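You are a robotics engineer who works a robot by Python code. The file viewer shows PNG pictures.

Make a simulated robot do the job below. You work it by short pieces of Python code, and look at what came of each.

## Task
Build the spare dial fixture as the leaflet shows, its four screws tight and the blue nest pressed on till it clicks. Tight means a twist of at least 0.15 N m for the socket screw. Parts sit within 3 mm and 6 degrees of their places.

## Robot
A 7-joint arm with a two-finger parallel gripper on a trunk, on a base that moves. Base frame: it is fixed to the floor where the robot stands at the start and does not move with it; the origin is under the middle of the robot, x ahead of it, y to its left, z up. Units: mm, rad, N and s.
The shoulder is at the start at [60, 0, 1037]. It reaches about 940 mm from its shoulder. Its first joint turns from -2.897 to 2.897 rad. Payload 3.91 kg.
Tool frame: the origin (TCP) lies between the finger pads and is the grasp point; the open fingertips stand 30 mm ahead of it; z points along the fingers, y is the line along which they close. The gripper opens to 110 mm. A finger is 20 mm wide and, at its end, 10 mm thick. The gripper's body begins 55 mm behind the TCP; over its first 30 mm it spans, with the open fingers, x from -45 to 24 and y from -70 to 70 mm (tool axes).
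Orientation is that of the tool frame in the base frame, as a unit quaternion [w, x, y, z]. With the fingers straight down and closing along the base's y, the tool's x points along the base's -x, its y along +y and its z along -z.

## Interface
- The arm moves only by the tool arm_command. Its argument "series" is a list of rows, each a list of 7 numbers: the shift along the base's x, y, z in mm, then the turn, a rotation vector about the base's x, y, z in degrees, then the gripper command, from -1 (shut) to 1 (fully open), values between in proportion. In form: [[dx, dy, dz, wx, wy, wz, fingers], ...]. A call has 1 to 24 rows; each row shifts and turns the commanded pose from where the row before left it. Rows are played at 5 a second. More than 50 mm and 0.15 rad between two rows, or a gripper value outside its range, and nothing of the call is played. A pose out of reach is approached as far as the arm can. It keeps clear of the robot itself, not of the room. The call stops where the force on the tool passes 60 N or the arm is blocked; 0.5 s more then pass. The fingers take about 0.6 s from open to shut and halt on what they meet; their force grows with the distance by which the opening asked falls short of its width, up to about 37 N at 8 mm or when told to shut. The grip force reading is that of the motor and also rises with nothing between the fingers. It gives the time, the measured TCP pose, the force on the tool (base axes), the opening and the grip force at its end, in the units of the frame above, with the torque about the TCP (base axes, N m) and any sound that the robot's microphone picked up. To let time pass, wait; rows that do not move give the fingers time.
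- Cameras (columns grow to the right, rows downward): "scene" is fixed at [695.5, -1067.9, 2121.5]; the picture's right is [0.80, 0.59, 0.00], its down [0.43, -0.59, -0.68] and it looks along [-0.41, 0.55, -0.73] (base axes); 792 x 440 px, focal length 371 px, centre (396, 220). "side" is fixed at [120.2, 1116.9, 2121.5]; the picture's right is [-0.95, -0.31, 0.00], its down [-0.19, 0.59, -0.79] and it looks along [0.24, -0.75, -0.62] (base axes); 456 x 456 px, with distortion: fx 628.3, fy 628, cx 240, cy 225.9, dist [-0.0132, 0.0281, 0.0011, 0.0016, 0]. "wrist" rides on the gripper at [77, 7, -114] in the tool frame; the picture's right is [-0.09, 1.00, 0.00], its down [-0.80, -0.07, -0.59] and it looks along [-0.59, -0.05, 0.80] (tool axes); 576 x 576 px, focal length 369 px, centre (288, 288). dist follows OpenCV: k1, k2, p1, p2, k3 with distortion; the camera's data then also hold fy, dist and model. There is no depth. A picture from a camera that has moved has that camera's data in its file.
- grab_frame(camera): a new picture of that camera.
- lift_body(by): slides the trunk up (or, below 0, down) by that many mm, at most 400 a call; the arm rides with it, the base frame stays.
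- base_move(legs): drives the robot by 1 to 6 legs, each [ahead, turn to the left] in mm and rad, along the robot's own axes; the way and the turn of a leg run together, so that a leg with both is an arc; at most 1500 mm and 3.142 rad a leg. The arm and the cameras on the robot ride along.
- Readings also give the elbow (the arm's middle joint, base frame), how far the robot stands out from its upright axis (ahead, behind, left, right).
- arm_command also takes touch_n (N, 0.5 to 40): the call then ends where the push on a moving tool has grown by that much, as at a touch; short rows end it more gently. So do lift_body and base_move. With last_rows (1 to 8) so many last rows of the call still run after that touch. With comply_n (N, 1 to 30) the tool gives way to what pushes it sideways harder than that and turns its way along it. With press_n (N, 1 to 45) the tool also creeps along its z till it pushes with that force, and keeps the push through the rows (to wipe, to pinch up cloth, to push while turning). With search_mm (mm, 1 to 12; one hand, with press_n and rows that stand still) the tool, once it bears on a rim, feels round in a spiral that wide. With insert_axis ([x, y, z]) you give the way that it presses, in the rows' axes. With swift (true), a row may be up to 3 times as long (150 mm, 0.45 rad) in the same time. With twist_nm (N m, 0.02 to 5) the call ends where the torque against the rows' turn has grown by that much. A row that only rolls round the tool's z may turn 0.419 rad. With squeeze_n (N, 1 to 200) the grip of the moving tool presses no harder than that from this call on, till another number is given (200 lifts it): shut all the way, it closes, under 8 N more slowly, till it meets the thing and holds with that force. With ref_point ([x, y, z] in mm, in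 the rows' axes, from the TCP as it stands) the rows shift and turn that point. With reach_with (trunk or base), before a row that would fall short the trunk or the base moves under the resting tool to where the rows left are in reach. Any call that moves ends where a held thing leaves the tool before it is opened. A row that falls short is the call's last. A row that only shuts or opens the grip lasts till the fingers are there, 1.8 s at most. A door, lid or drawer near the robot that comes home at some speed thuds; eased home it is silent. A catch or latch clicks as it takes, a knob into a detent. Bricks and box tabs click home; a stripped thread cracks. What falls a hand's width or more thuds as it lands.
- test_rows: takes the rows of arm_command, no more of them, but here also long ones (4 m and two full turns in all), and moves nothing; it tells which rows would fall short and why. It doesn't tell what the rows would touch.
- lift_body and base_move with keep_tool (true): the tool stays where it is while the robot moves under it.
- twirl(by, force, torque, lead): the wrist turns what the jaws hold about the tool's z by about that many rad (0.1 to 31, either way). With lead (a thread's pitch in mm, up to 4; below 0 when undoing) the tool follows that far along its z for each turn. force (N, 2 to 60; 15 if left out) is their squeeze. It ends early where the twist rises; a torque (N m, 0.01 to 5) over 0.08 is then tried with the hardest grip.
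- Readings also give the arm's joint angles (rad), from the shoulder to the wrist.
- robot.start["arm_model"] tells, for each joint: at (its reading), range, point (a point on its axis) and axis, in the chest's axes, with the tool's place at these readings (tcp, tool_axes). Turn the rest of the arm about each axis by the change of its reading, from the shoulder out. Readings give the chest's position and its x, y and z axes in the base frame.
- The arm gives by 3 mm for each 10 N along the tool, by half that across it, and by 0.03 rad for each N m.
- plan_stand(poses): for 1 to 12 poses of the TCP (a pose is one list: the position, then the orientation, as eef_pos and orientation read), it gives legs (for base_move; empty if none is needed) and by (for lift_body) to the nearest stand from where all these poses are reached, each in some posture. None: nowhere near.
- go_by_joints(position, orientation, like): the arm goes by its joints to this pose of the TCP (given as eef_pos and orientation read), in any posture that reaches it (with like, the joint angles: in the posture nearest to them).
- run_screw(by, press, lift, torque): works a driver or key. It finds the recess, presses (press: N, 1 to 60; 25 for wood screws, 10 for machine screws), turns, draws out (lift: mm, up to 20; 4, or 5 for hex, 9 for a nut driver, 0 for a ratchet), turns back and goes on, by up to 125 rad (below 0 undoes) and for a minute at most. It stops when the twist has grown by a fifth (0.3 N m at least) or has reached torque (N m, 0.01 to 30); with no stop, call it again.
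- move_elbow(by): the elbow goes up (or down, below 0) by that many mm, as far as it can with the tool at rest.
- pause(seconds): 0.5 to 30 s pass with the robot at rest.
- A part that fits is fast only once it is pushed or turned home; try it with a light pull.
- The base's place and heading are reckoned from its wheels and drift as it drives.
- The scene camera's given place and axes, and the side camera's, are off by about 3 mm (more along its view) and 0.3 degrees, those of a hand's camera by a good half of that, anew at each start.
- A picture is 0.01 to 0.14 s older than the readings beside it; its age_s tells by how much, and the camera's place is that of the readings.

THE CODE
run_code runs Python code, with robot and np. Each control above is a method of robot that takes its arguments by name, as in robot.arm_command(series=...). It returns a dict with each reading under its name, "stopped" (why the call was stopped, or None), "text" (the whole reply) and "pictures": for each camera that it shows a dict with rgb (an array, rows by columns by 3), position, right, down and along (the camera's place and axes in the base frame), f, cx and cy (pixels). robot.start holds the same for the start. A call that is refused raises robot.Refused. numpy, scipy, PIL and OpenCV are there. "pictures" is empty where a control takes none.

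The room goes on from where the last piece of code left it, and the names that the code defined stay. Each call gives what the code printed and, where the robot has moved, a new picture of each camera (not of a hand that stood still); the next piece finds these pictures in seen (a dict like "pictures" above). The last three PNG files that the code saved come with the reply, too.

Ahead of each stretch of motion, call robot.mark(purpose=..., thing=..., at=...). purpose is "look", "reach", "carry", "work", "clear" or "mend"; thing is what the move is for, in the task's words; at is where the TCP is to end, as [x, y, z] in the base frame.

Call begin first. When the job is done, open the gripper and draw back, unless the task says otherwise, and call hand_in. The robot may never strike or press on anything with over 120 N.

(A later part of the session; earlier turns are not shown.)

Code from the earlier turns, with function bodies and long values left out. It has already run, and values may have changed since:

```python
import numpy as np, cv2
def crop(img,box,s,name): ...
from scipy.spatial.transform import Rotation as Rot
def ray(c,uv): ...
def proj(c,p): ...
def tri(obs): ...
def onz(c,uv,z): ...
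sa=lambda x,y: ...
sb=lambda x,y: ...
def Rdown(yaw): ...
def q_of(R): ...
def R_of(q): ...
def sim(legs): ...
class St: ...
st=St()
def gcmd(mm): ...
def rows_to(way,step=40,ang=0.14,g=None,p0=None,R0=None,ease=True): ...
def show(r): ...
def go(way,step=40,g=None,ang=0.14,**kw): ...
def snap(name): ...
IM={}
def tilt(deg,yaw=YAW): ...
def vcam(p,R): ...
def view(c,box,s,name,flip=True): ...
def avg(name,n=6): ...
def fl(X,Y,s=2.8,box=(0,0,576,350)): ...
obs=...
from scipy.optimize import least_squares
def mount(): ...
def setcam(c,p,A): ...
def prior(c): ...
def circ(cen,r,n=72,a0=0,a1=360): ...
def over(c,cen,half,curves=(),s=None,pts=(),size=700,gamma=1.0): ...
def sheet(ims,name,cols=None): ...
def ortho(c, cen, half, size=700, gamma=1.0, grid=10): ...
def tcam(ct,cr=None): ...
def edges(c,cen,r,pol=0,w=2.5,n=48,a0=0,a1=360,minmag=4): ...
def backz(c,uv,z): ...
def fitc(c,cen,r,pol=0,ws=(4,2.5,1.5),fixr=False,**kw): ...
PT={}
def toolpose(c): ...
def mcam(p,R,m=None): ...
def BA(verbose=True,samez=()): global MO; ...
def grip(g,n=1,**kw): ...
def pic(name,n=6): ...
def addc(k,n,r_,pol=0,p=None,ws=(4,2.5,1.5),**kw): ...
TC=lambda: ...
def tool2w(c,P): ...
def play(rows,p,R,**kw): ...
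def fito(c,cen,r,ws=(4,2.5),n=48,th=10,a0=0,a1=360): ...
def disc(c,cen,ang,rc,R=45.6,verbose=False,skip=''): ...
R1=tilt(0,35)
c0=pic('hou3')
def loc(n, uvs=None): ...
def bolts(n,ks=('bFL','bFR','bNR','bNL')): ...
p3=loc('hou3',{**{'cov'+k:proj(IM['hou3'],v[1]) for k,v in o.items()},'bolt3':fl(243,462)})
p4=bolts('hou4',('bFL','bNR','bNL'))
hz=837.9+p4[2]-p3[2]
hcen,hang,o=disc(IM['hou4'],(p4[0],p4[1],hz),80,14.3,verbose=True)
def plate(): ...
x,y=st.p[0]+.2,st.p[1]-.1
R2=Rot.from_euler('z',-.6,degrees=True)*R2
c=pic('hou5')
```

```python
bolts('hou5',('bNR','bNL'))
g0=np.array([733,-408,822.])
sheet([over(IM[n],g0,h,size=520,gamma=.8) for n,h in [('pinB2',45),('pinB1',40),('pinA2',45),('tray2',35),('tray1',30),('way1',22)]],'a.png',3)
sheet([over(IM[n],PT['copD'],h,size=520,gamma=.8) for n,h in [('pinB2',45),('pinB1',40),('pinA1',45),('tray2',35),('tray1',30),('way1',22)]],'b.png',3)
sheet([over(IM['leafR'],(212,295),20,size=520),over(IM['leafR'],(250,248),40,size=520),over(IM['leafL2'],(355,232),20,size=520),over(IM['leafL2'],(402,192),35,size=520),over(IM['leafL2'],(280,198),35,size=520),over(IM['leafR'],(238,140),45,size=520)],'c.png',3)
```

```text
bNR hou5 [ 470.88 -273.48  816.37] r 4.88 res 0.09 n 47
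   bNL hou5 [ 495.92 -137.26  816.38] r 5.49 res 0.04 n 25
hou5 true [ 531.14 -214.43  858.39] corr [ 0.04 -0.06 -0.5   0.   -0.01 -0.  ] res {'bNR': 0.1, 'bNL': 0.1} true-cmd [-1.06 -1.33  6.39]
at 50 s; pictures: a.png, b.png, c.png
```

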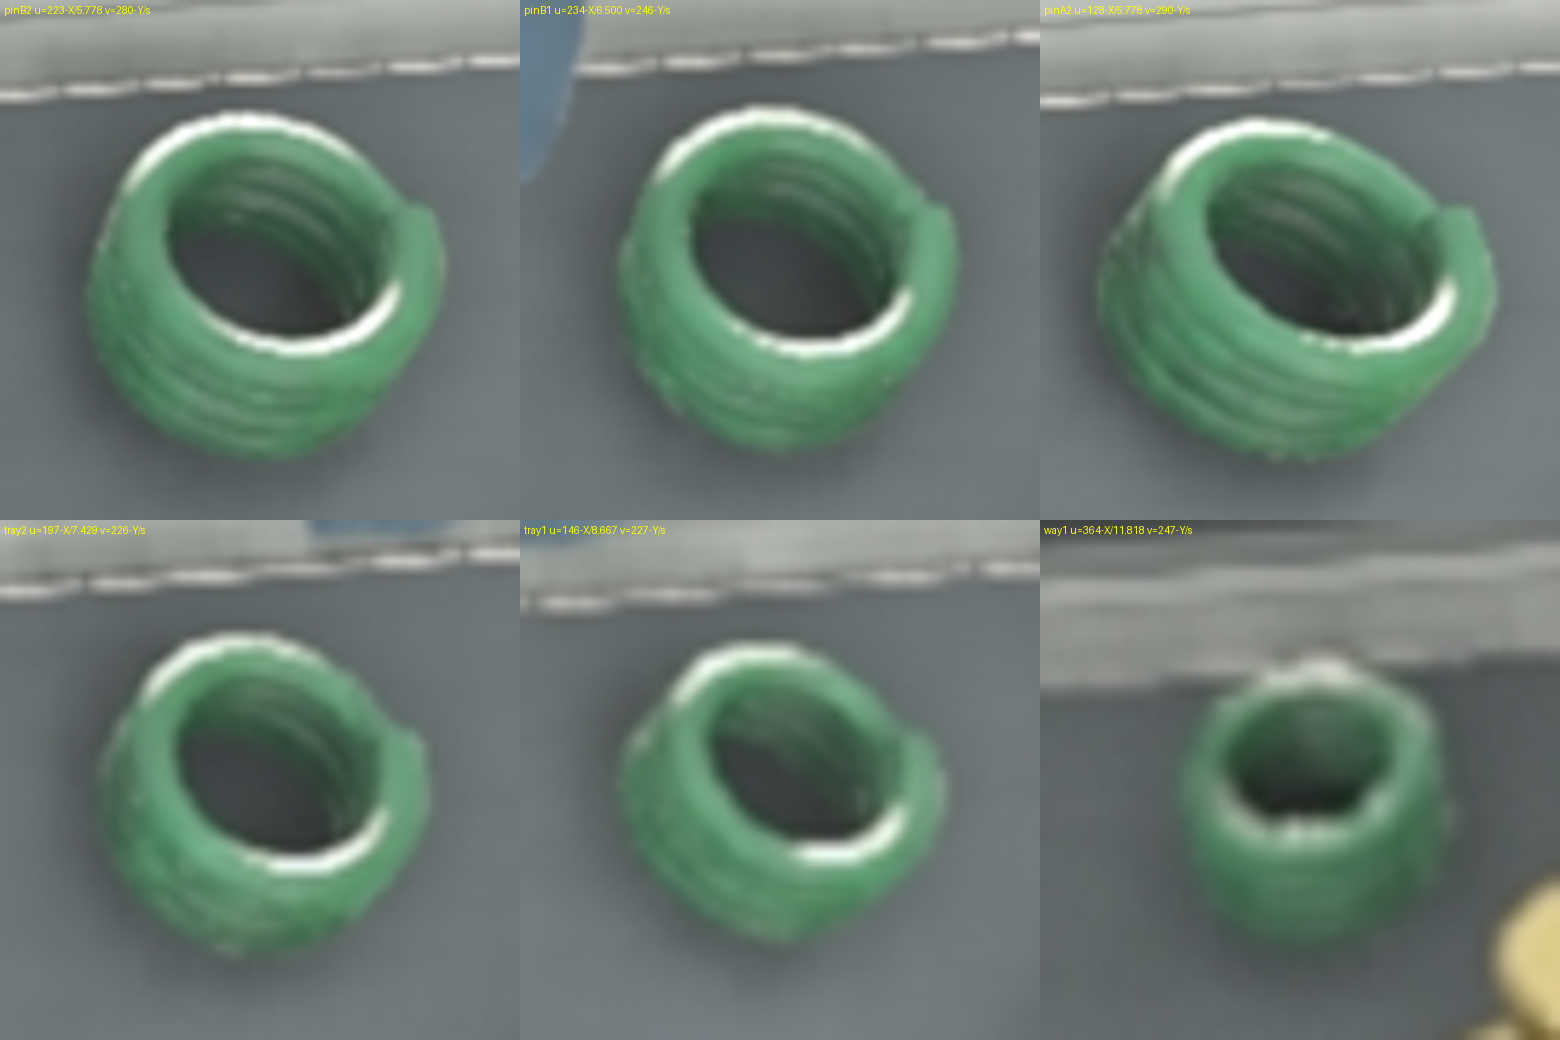

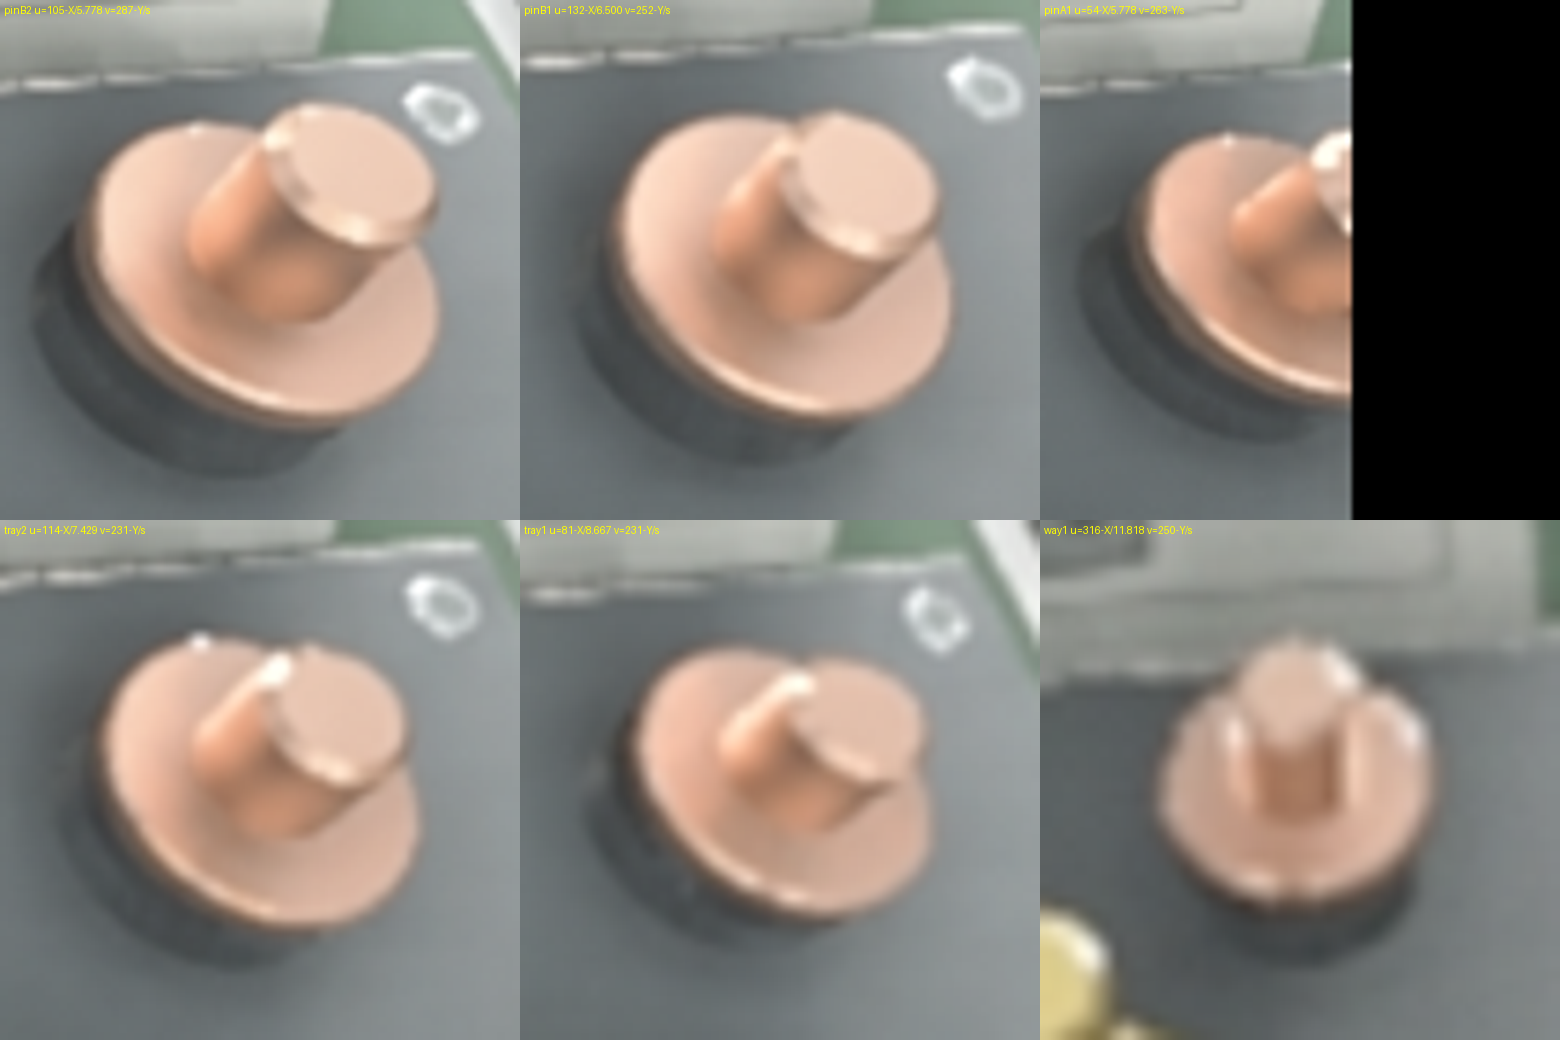

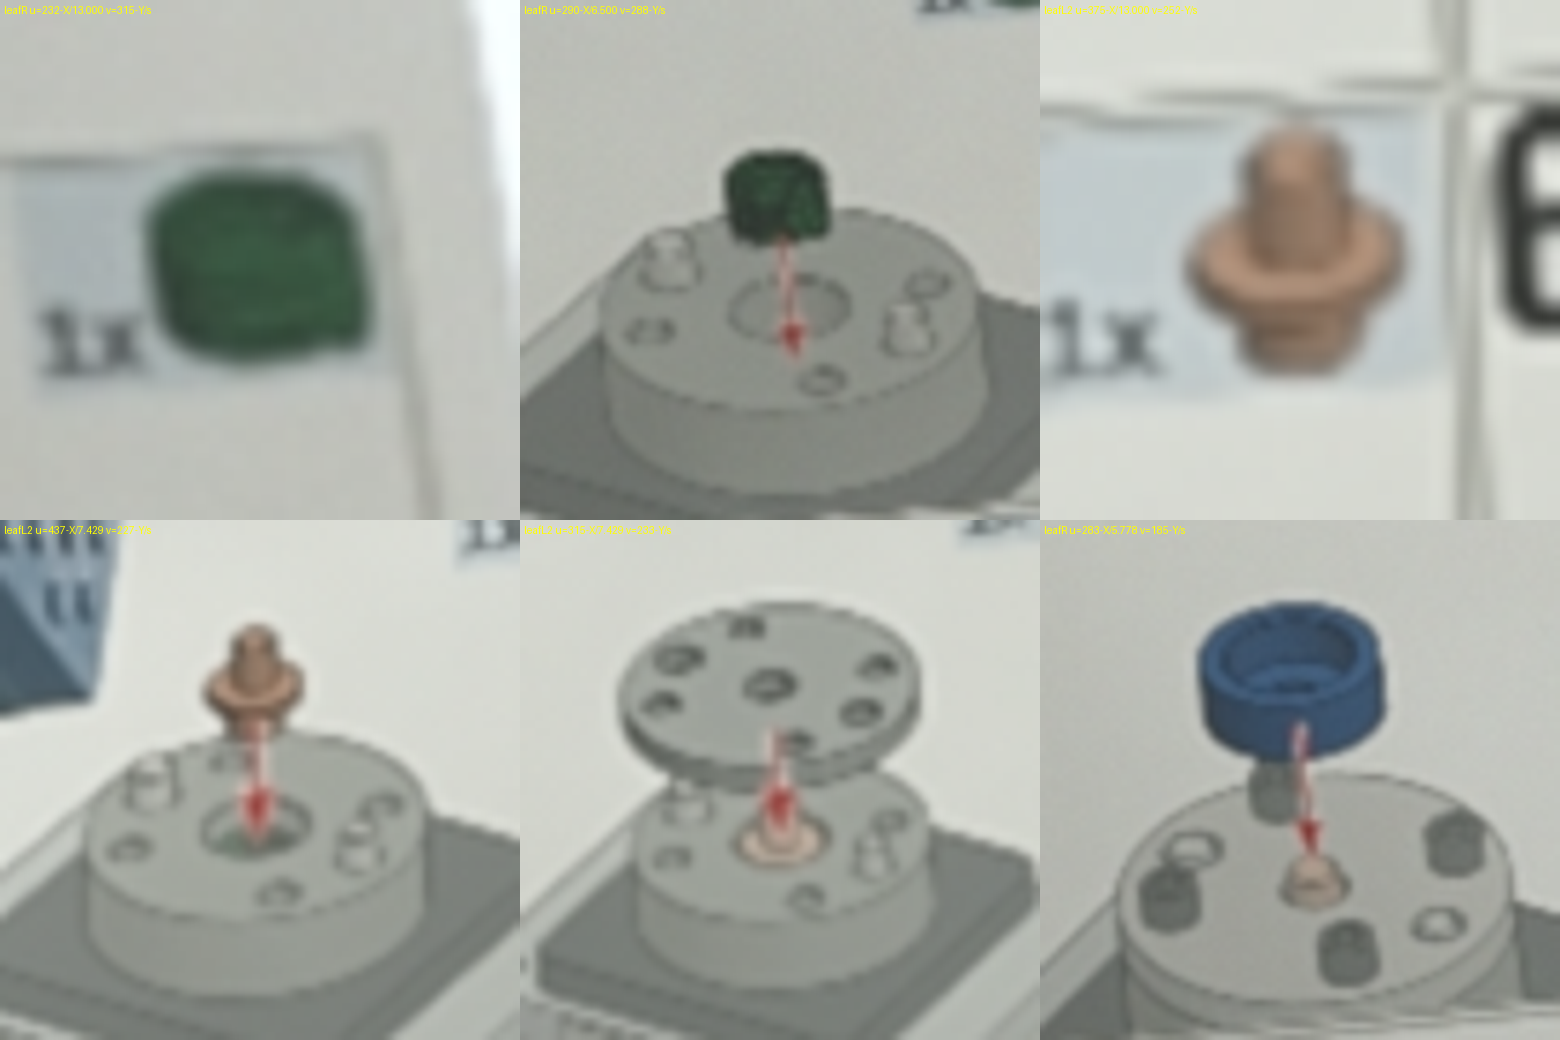

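```python
e={'pinB2':(223-418/5.778,280-212/5.778),'pinB1':(234-(933-520)/6.5,246-212/6.5),'pinA2':(128-(1455-1040)/5.778,290-214/5.778),'tray2':(197-405/7.429,226-(738-520)/7.429),'tray1':(146-(912-520)/8.667,227-(740-520)/8.667)}
print(tri([(IM[n],uv) for n,uv in e.items()]))
e={'pinB2':(223-283/5.778,280-250/5.778),'pinB1':(234-(802-520)/6.5,246-248/6.5),'pinA2':(128-(1328-1040)/5.778,290-250/5.778),'tray2':(197-282/7.429,226-(767-520)/7.429),'tray1':(146-(803-520)/8.667,227-(765-520)/8.667),'way1':(364-(1312-1040)/11.818,247-(758-520)/11.818)}
sp,e_=tri([(IM[n],uv) for n,uv in e.items()]);print(sp,e_)
robot.mark(purpose="clear",thing="housing (thick disc)",at=[531,-214,905])
grip(1)
st.p[2]=st.r['eef_pos'][2]
```

```text
(array([ 733.05, -421.46,  822.91]), [0.07, 0.11, 0.18, 0.33, 0.05])
[ 733.03 -409.78  823.33] [0.37, 0.14, 0.32, 0.13, 0.32, 0.43]
t 51.1 pos [ 531.5 -212.7  859.3] yaw -34.66 zax [ 0.08 -0.14] F [0.0, 0.0, -0.3] T [0.01, 0.0, 0.0] gap 109.7 gf 0.1 stop None
    mean force: [0.18, 0.16, -2.55]
    joint angles: [-0.461, 0.387, -0.281, 2.407, 0.286, 0.374, 0.365]
    joints allow a turn about the tool's z of: [3.491, -4.712]
at 51 s; pictures: scene, wrist, side
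```

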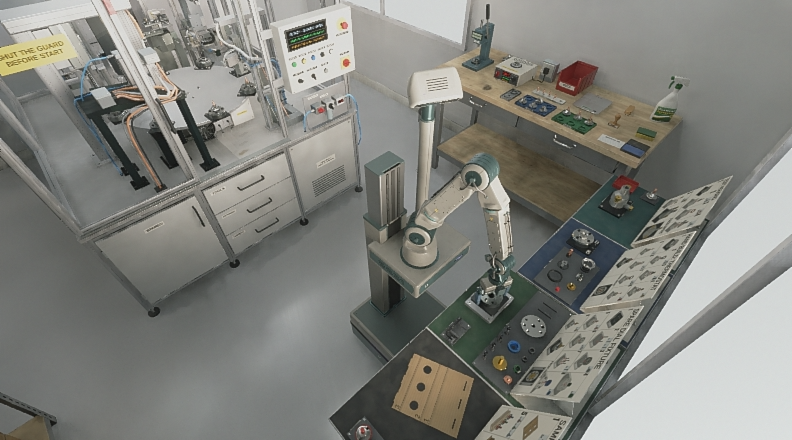

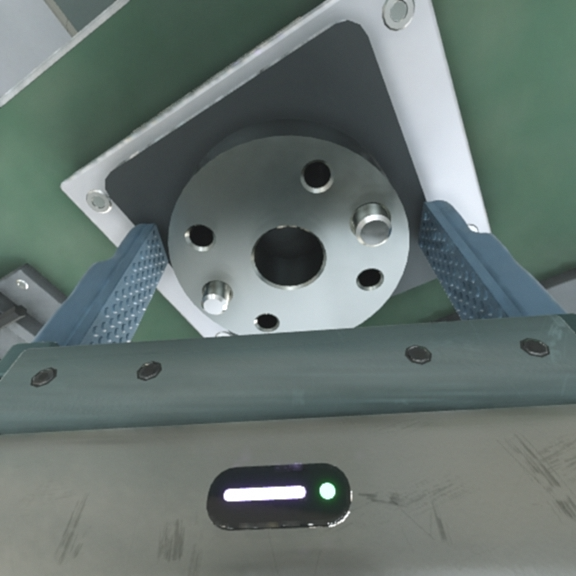

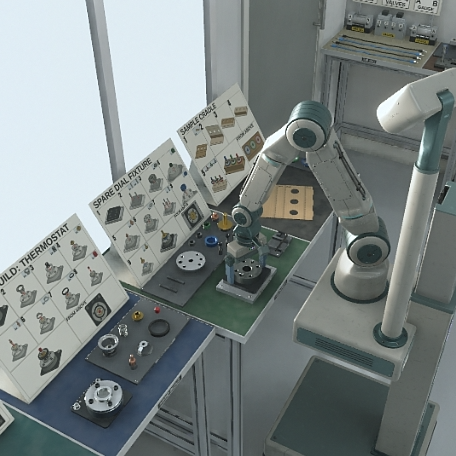

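```python
st.R=tilt(0,-34.6);R3=st.R
go([((st.p[0],st.p[1],905),R3,23)]);c0=pic('hou6')
robot.mark(purpose="reach",thing="green spring",at=[733,-410,846])
go([((600,-280,925),R3,40),((715,-392,920),R3,42),((734,-408.8,895),R3,20),((734,-408.8,868),R3,14)],g=gcmd(40))
c=pic('spr1')
addc('goldD','spr1',25,-1);addc('copD','spr1',13,-1);addc('blue','spr1',21.7);loc('spr1')
sheet([over(c,sp,50,[circ(sp,12.5),circ(sp-[0,0,17],12.5)],size=900,gamma=.8)],'a.png')
bolts('hou6',('bFL','bNR','bNL'));disc(IM['hou6'],(530.7,-213.9,850),79.6,14.3,skip='AB')
```

```text
t 52.0 pos [ 532.5 -215.1  898.9] yaw -34.66 zax [-0.03 -0.11] F [-0.2, -0.1, -0.2] T [0.03, -0.01, 0.03] gap 109.7 gf 0.1 stop None
    joint angles: [-0.529, 0.276, -0.354, 2.393, 0.197, 0.496, 0.447]
    joints allow a turn about the tool's z of: [3.491, -4.712]
t 54.7 pos [ 733.  -409.9  862.5] yaw -34.44 zax [ 0.08 -0.14] F [0.1, -0.3, 0.4] T [-0.01, -0.01, -0.04] gap 39.8 gf 0.0 stop None
    joint angles: [-0.049, 0.787, -0.304, 1.59, 0.293, 0.812, 0.056]
    joints allow a turn about the tool's z of: [3.491, -4.014]
   goldD spr1 [ 675.31 -428.23  822.77] r 25.01 res 0.07 n 36
   copD spr1 [ 723.94 -462.43  820.5 ] r 13.47 res 0.11 n 24
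   blue spr1 [ 691.22 -339.66  821.41] r 21.73 res 0.06 n 25
spr1 true [ 732.31 -410.39  861.54] corr [-0.68 -0.03 -0.1   0.02  0.01 -0.18] res {'blue': 0.6, 'goldD': 0.1, 'copD': 1.4} true-cmd [-1.69 -1.59 -6.46]
   bFL hou6 [ 589.69 -154.49  816.37] r 4.72 res 0.12 n 21
   bNR hou6 [ 471.91 -272.9   816.37] r 5.48 res 0.08 n 41
   bNL hou6 [ 496.68 -137.4   816.38] r 5.50 res 0.06 n 30
hou6 true [ 530.82 -214.83  899.63] corr [-0.81 -0.09  0.68  0.02 -0.01 -0.03] res {'bFL': 1.0, 'bNR': 0.4, 'bNL': 0.4} true-cmd [-1.38 -1.73 -5.37]
hou6 centre 531.46 -214.21 ang 78.88 scale 1.0300 res [0.33 0.43 0.43 0.36 0.56] rim (array([ 531.72, -214.52,  850.  ]), np.float64(45.486389461274584))
at 55 s; pictures: scene, wrist, side, a.png
```

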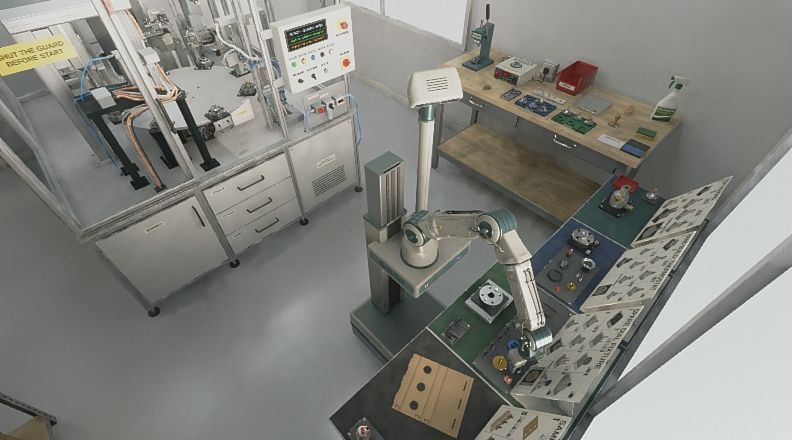

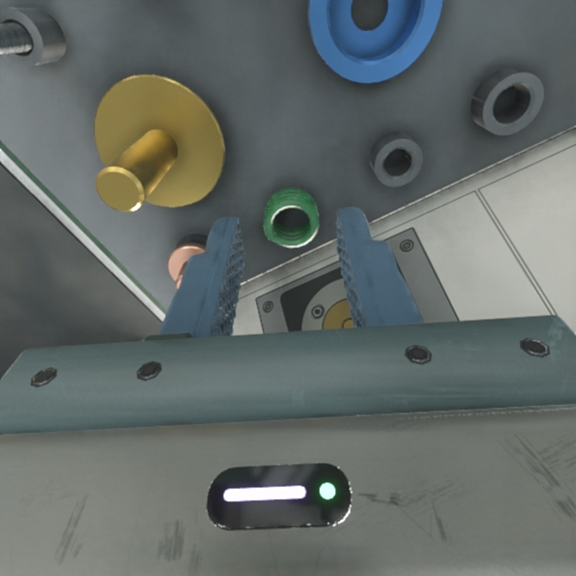

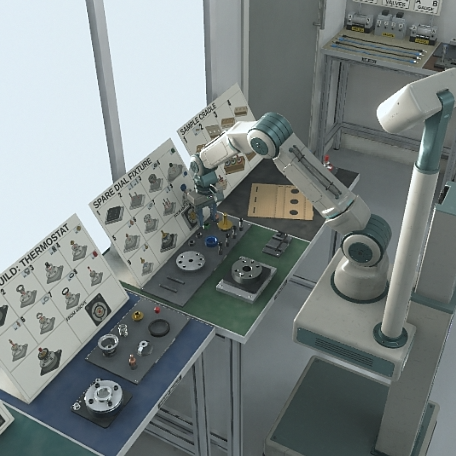

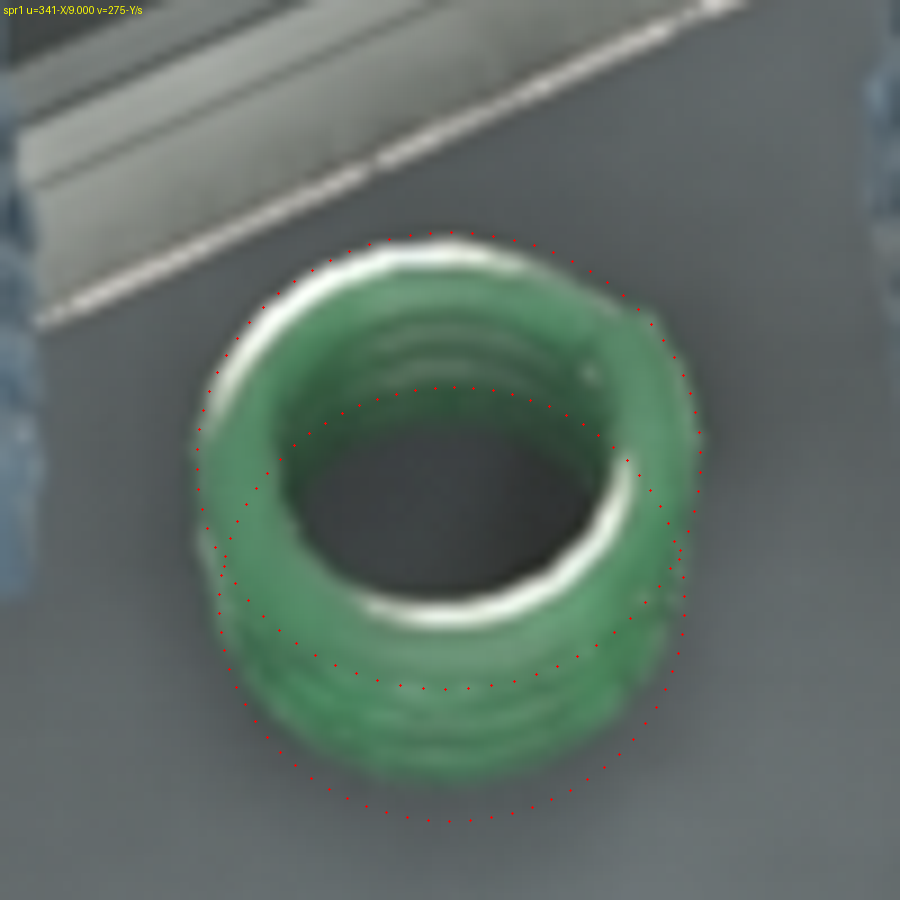

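```python
st.p=IM['spr1']['tp'][0].copy()
go([((732.9,-409.7,845),R3,8)])
grip(-1,squeeze_n=15);c0=pic('spr2')
robot.mark(purpose="carry",thing="green spring",at=[531,-214,881])
R4=tilt(0,-62)
go([((732.9,-409.7,870),R3,13),((715,-385,915),R3,28),((548,-229,912),tilt(0,-59),42),((531,-214,895),R4,15)])
c=pic('spr3')
bolts('spr3',('bFL','bNR'));hcen,hang,_=disc(c,(531,-214,850.3),79.6,14.3,skip='ABC',verbose=True)
sheet([over(c0,(289,235),55,size=800,gamma=.8),over(c,(289,235),55,size=800,gamma=.8)],'a.png')
```

```text
t 55.6 pos [ 734.7 -408.7  844.9] yaw -34.44 zax [0. 0.] F [-0.7, -0.1, 0.2] T [-0.01, 0.0, -0.02] gap 39.8 gf 0.0 stop None
    joint angles: [-0.044, 0.813, -0.293, 1.59, 0.3, 0.782, 0.052]
    joints allow a turn about the tool's z of: [3.491, -4.014]
t 56.7 pos [ 733.4 -408.5  844.7] yaw -34.44 zax [0. 0.] F [0.1, -0.3, 0.9] T [0.01, 0.02, 0.01] gap 24.7 gf 13.3 stop None
    mean force: [-0.17, 0.15, 0.45]
    joint angles: [-0.044, 0.813, -0.295, 1.59, 0.3, 0.784, 0.052]
    joints allow a turn about the tool's z of: [3.491, -4.014]
t 59.6 pos [ 531.1 -214.4  894.5] yaw -62.01 zax [ 0.29 -0.18] F [0.9, -0.1, 0.1] T [0.0, 0.03, -0.01] gap 24.2 gf 12.9 stop None
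    joint angles: [-0.625, 0.298, -0.461, 2.393, 0.279, 0.49, 0.843]
    joints allow a turn about the tool's z of: [2.967, -5.236]
   bFL spr3 [ 589.74 -154.63  816.37] r 5.03 res 0.11 n 41
   bNR spr3 [ 470.52 -273.04  816.37] r 5.03 res 0.12 n 37
spr3 true [ 531.84 -214.75  895.3 ] corr [ 0.32 -0.    0.01 -0.   -0.    0.02] res {'bFL': 0.1, 'bNR': 0.1} true-cmd [ 0.84 -0.75  0.3 ]
    1 [ 558.75 -195.61  850.3 ] r 5.36 res 0.05 n 40
    2 [ 549.84 -242.16  850.3 ] r 5.29 res 0.05 n 43
    3 [ 512.18 -186.75  850.3 ] r 5.53 res 0.04 n 41
    4 [ 503.33 -233.3   850.3 ] r 5.43 res 0.05 n 36
spr3 centre 531.03 -214.46 ang 79.21 scale 1.0154 res [0.02 0.02 0.01 0.02] rim (array([ 531.04, -214.41,  850.3 ]), np.float64(44.99208764206579))
at 60 s; pictures: scene, wrist, side, a.png
```

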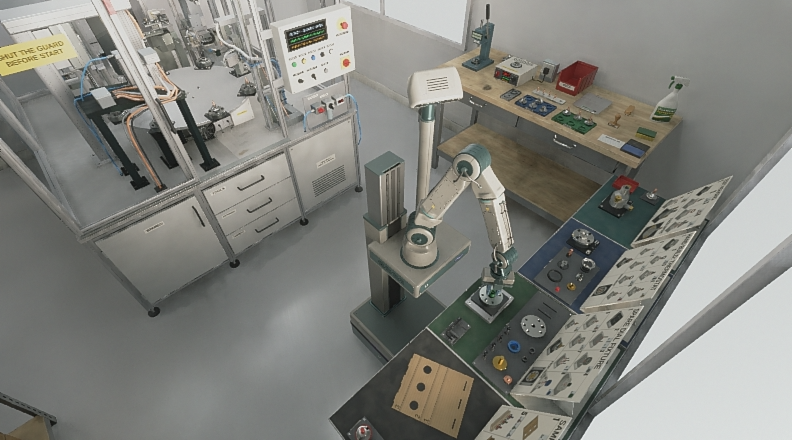

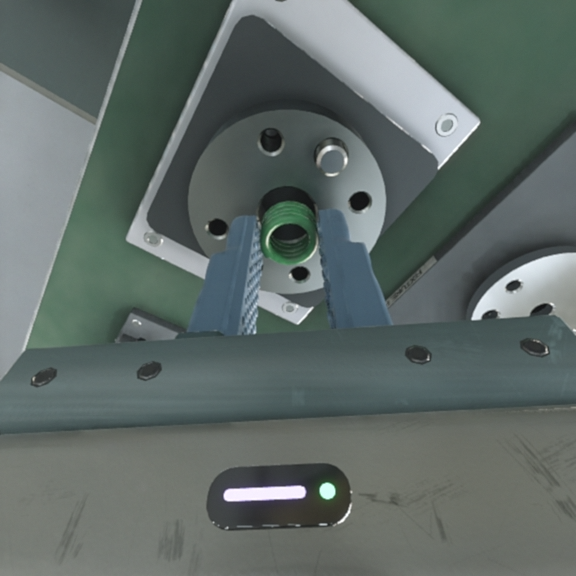

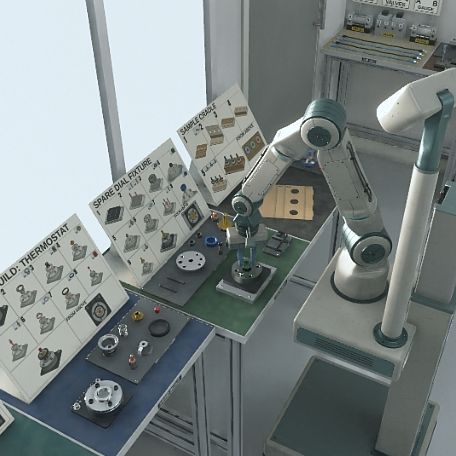

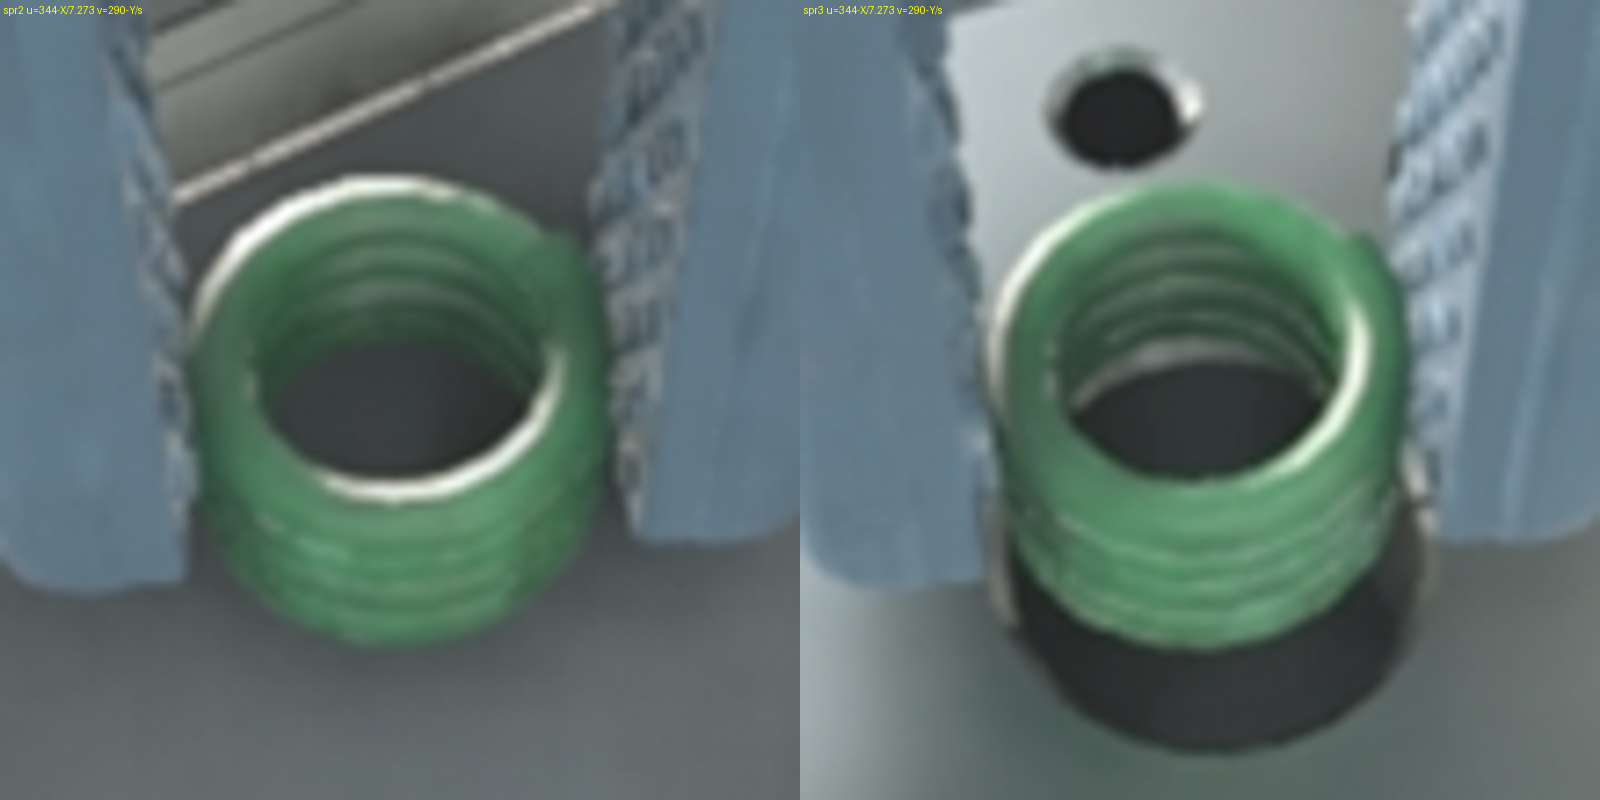

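```python
print(onz(TC(),(288.7,241.2),22.5))
x,y=st.p[0]-.9,st.p[1]+.35
r=go([((x,y,891),R4,4),((x,y,881),R4,1.7)],touch_n=4)
c=pic('spr4');sheet([over(c,(289,235),55,size=800,gamma=.8)],'a.png')
```

```text
[ 0.41 -0.15 22.5 ]
t 61.6 pos [ 530.3 -211.9  881.3] yaw -61.85 zax [ 0.26 -0.02] F [0.0, 0.1, -0.8] T [-0.01, -0.01, 0.02] gap 24.2 gf 13.7 stop None
    joint angles: [-0.597, 0.337, -0.428, 2.403, 0.323, 0.445, 0.806]
    joints allow a turn about the tool's z of: [2.967, -5.236]
at 62 s; pictures: scene, wrist, side, a.png
```

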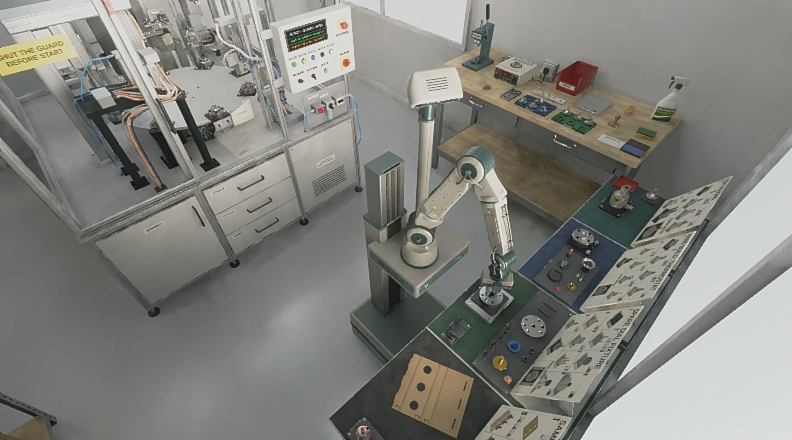

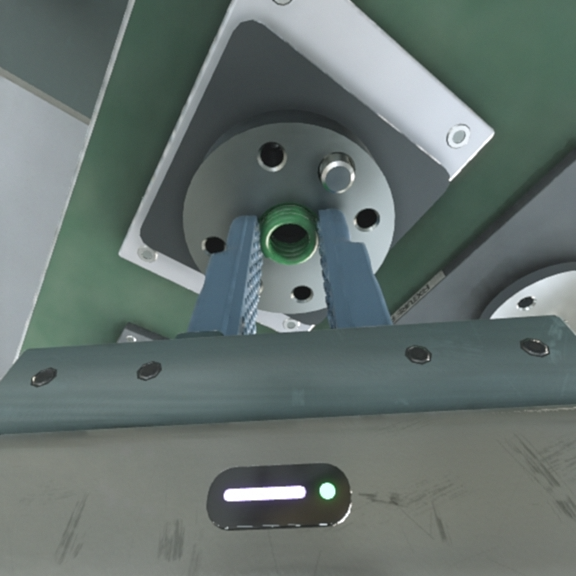

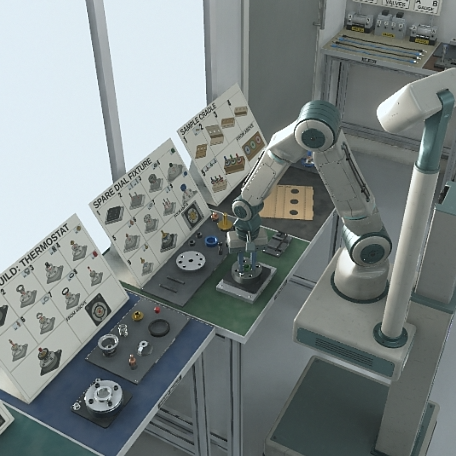

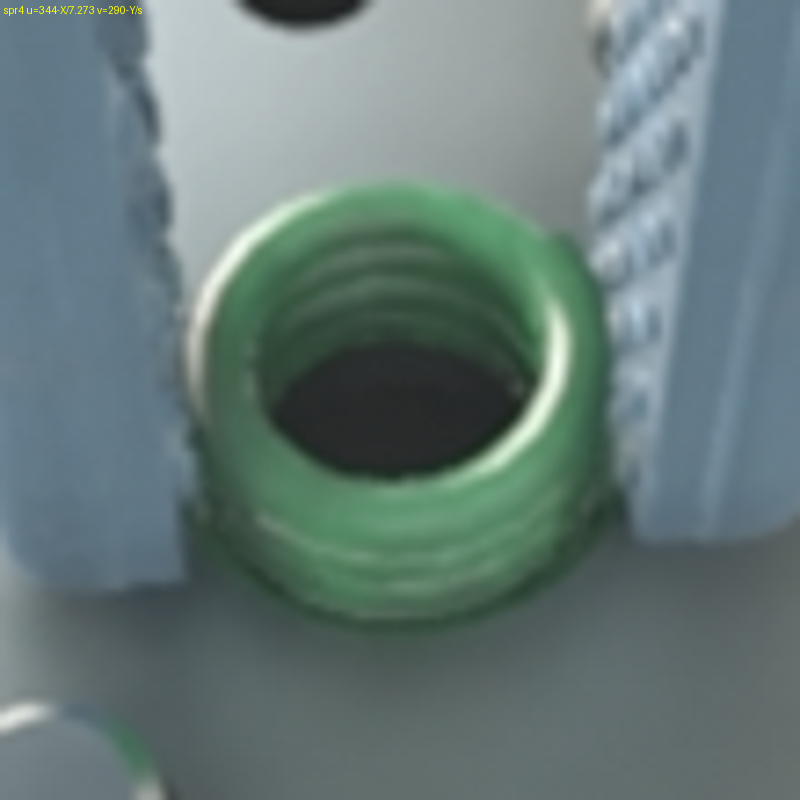

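```python
robot.mark(purpose="clear",thing="green spring",at=[531,-214,905])
grip(gcmd(31));c0=pic('spr5')
robot.mark(purpose="reach",thing="copper plunger",at=[722.5,-462.7,852.5])
R5=tilt(0,-45)
go([((x,y,900),R4,19),((560,-250,920),R4,30),((708,-445,920),R5,42),((722,-463,897),R5,17),((722,-463,872),R5,13)])
c=pic('cop1')
addc('goldD','cop1',25,-1);addc('copD','cop1',12.8,-1);loc('cop1')
f=fitc(c,PT['cop'],5.2,0,ws=(2,1.5));print(f[:4])
sheet([over(c0,(289,225),55,size=800,gamma=.6),over(c,(289,225),55,[circ(PT['cop'],5.2,36),circ(PT['copD'],12.8)],size=800,gamma=.8)],'a.png')
```

```text
t 62.2 pos [ 530.3 -211.8  881.1] yaw -61.85 zax [ 0.26 -0.02] F [-0.2, -0.2, -0.4] T [-0.03, 0.0, -0.04] gap 31.1 gf 0.1 stop None
    mean force: [-0.04, 0.1, 0.48]
    joint angles: [-0.597, 0.337, -0.428, 2.403, 0.323, 0.445, 0.806]
    joints allow a turn about the tool's z of: [2.967, -5.236]
t 65.3 pos [ 722.6 -463.3  872.2] yaw -45.03 zax [-0.09 -0.21] F [-0.5, 0.5, -0.2] T [0.0, 0.02, -0.01] gap 31.1 gf 0.0 stop None
    joint angles: [0.005, 0.803, -0.37, 1.541, 0.346, 0.864, 0.115]
    joints allow a turn about the tool's z of: [3.316, -4.014]
   goldD cop1 [ 674.72 -428.37  822.77] r 24.99 res 0.12 n 36
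   copD cop1 [ 722.52 -462.49  820.5 ] r 12.94 res 0.14 n 48
cop1 true [ 722.24 -463.23  872.31] corr [-0.19  0.25  0.2   0.   -0.   -0.02] res {'goldD': 0.2, 'copD': 0.3} true-cmd [ 0.24 -0.23  0.31]
(array([ 722.63, -462.69,  833.  ]), np.float64(6.0773152199558504), 0.0660787432398715, 41)
at 65 s; pictures: scene, wrist, side, a.png
```

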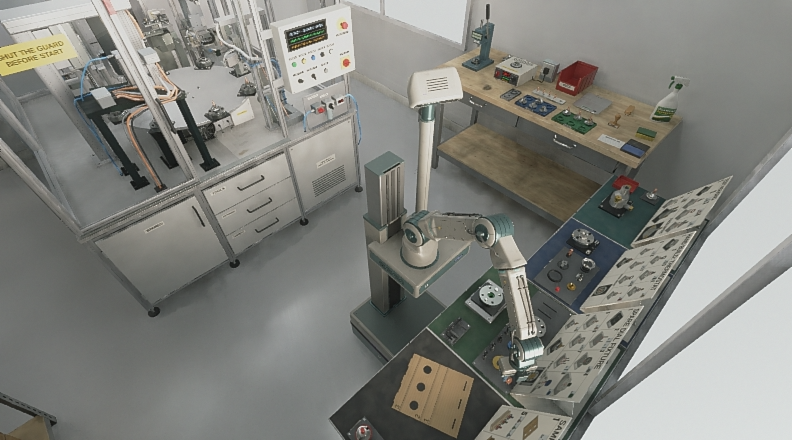

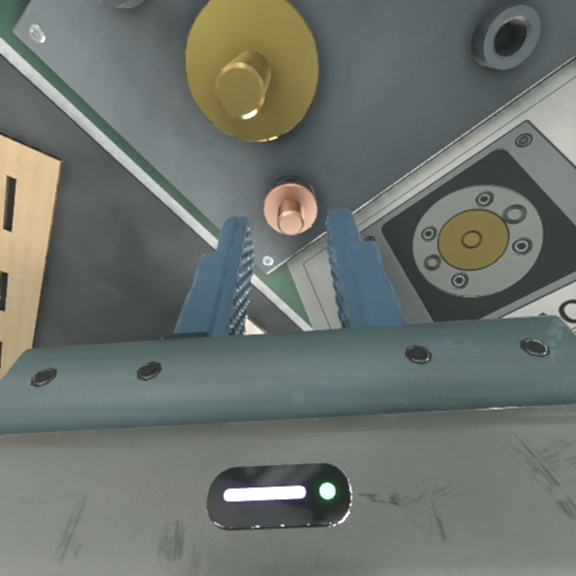

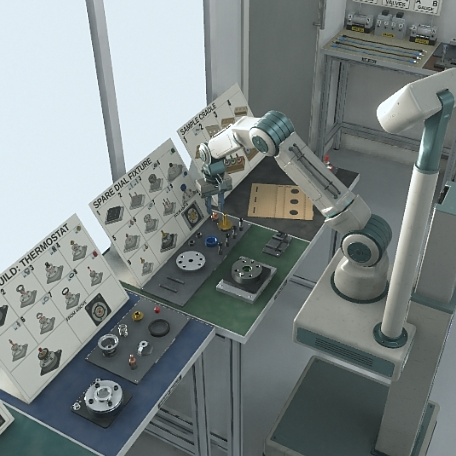

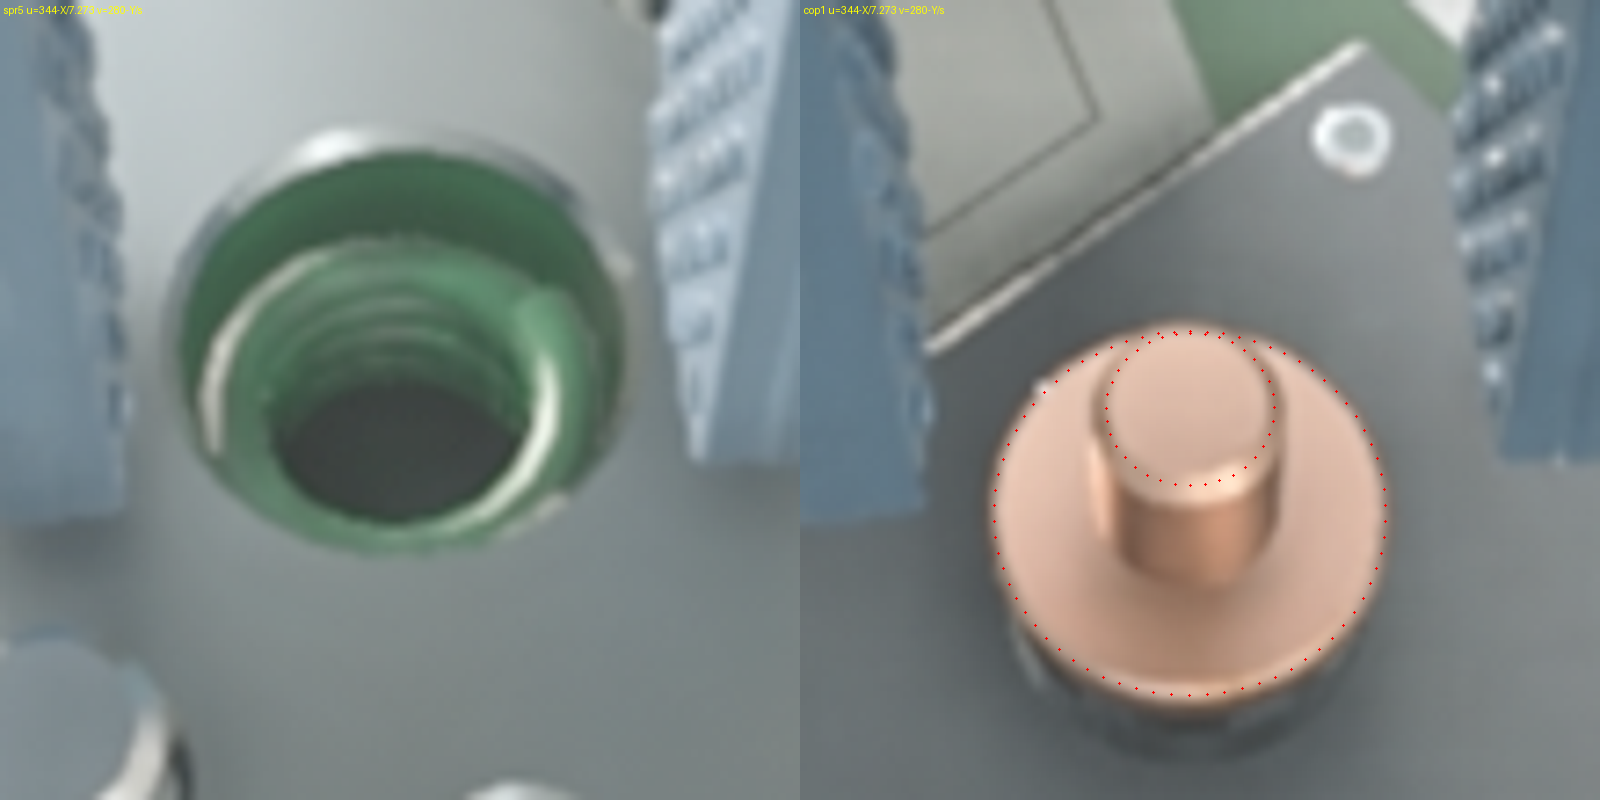

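```python
x,y=722.3,-462.5
go([((x,y,853.7),R5,9)])
grip(-1,squeeze_n=200);c0=pic('cop2')
robot.mark(purpose="carry",thing="copper plunger",at=[531,-214,882])
go([((x,y,875),R5,11),((712,-448,925),R5,28),((548,-231,922),tilt(0,-60),42),((530.3,-213.8,903),R4,16)])
c=pic('cop3')
addc('goldD','cop2',25,-1);p2=loc('cop2')
p3=bolts('cop3',('bFL','bNR'));hcen,hang,_=disc(c,(531,-214,850.3),79.6,14.3,skip='ABC',verbose=True)
dz=p3[2]-p2[2]
f1=fitc(c,(p3[0],p3[1],820.5+dz),12.9,0,ws=(3,2),a0=60,a1=176,fixr=True);f2=fitc(c,(p3[0],p3[1],833+dz),5.2,0,ws=(2,1.5));print(f1[:4],f2[:4])
sheet([over(c0,(289,225),55,size=800,gamma=.8),over(c,(289,225),55,[circ((p3[0],p3[1],820.5+dz),12.8),circ((p3[0],p3[1],833+dz),5.2,36)],size=800,gamma=.8)],'a.png')
```

```text
t 66.2 pos [ 724.6 -461.   854.9] yaw -45.03 zax [-0.19 -0.17] F [0.5, -0.3, 0.4] T [0.01, -0.04, 0.02] gap 31.1 gf 0.0 stop None
    joint angles: [0.009, 0.829, -0.36, 1.548, 0.354, 0.831, 0.112]
    joints allow a turn about the tool's z of: [3.316, -4.014]
t 66.7 pos [ 724.2 -461.6  854.1] yaw -45.03 zax [ 0.06 -0.15] F [-1.0, -0.3, 1.3] T [-0.02, 0.0, -0.01] gap 10.6 gf 37.3 stop None
    mean force: [-0.23, 0.01, 0.54]
    joint angles: [0.01, 0.829, -0.36, 1.543, 0.354, 0.833, 0.112]
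    joints allow a turn about the tool's z of: [3.316, -4.014]
t 69.7 pos [ 533.2 -212.8  904. ] yaw -62.01 zax [-0.02 -0.26] F [0.0, 0.0, 0.0] T [-0.02, 0.01, 0.02] gap 10.6 gf 36.9 stop None
    joint angles: [-0.627, 0.276, -0.456, 2.388, 0.239, 0.517, 0.887]
    joints allow a turn about the tool's z of: [2.967, -5.236]
   goldD cop2 [ 675.15 -427.72  822.77] r 24.82 res 0.11 n 34
cop2 true [ 723.35 -462.3   854.39] corr [-0.57 -0.29  0.04 -0.    0.    0.01] res {'goldD': 0.1} true-cmd [1.05 0.2  0.69]
   bFL cop3 [ 590.23 -154.71  816.37] r 5.07 res 0.09 n 25
   bNR cop3 [ 471.23 -273.51  816.37] r 4.95 res 0.11 n 36
cop3 true [ 531.76 -213.11  903.38] corr [-0.22  0.15 -0.11  0.01 -0.   -0.02] res {'bFL': 0.1, 'bNR': 0.2} true-cmd [1.46 0.69 0.38]
    1 [ 558.95 -194.81  850.3 ] r 4.56 res 0.13 n 48
    2 [ 549.49 -241.72  850.3 ] r 4.16 res 0.28 n 48
    3 [ 512.65 -187.05  850.3 ] r 5.28 res 0.13 n 44
    4 [ 503.81 -233.49  850.3 ] r 5.48 res 0.02 n 39
cop3 centre 531.22 -214.27 ang 79.52 scale 1.0096 res [0.64 0.61 0.38 0.34] rim (array([ 531.66, -214.4 ,  850.3 ]), np.float64(45.14118814270874))
(array([ 532.  , -213.78,  869.49]), 12.9, 0.058989498173486865, 43) (array([ 532.12, -213.8 ,  881.99]), np.float64(4.8920016136702476), 0.05791191017639896, 41)
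at 70 s; pictures: scene, wrist, side, a.png
```

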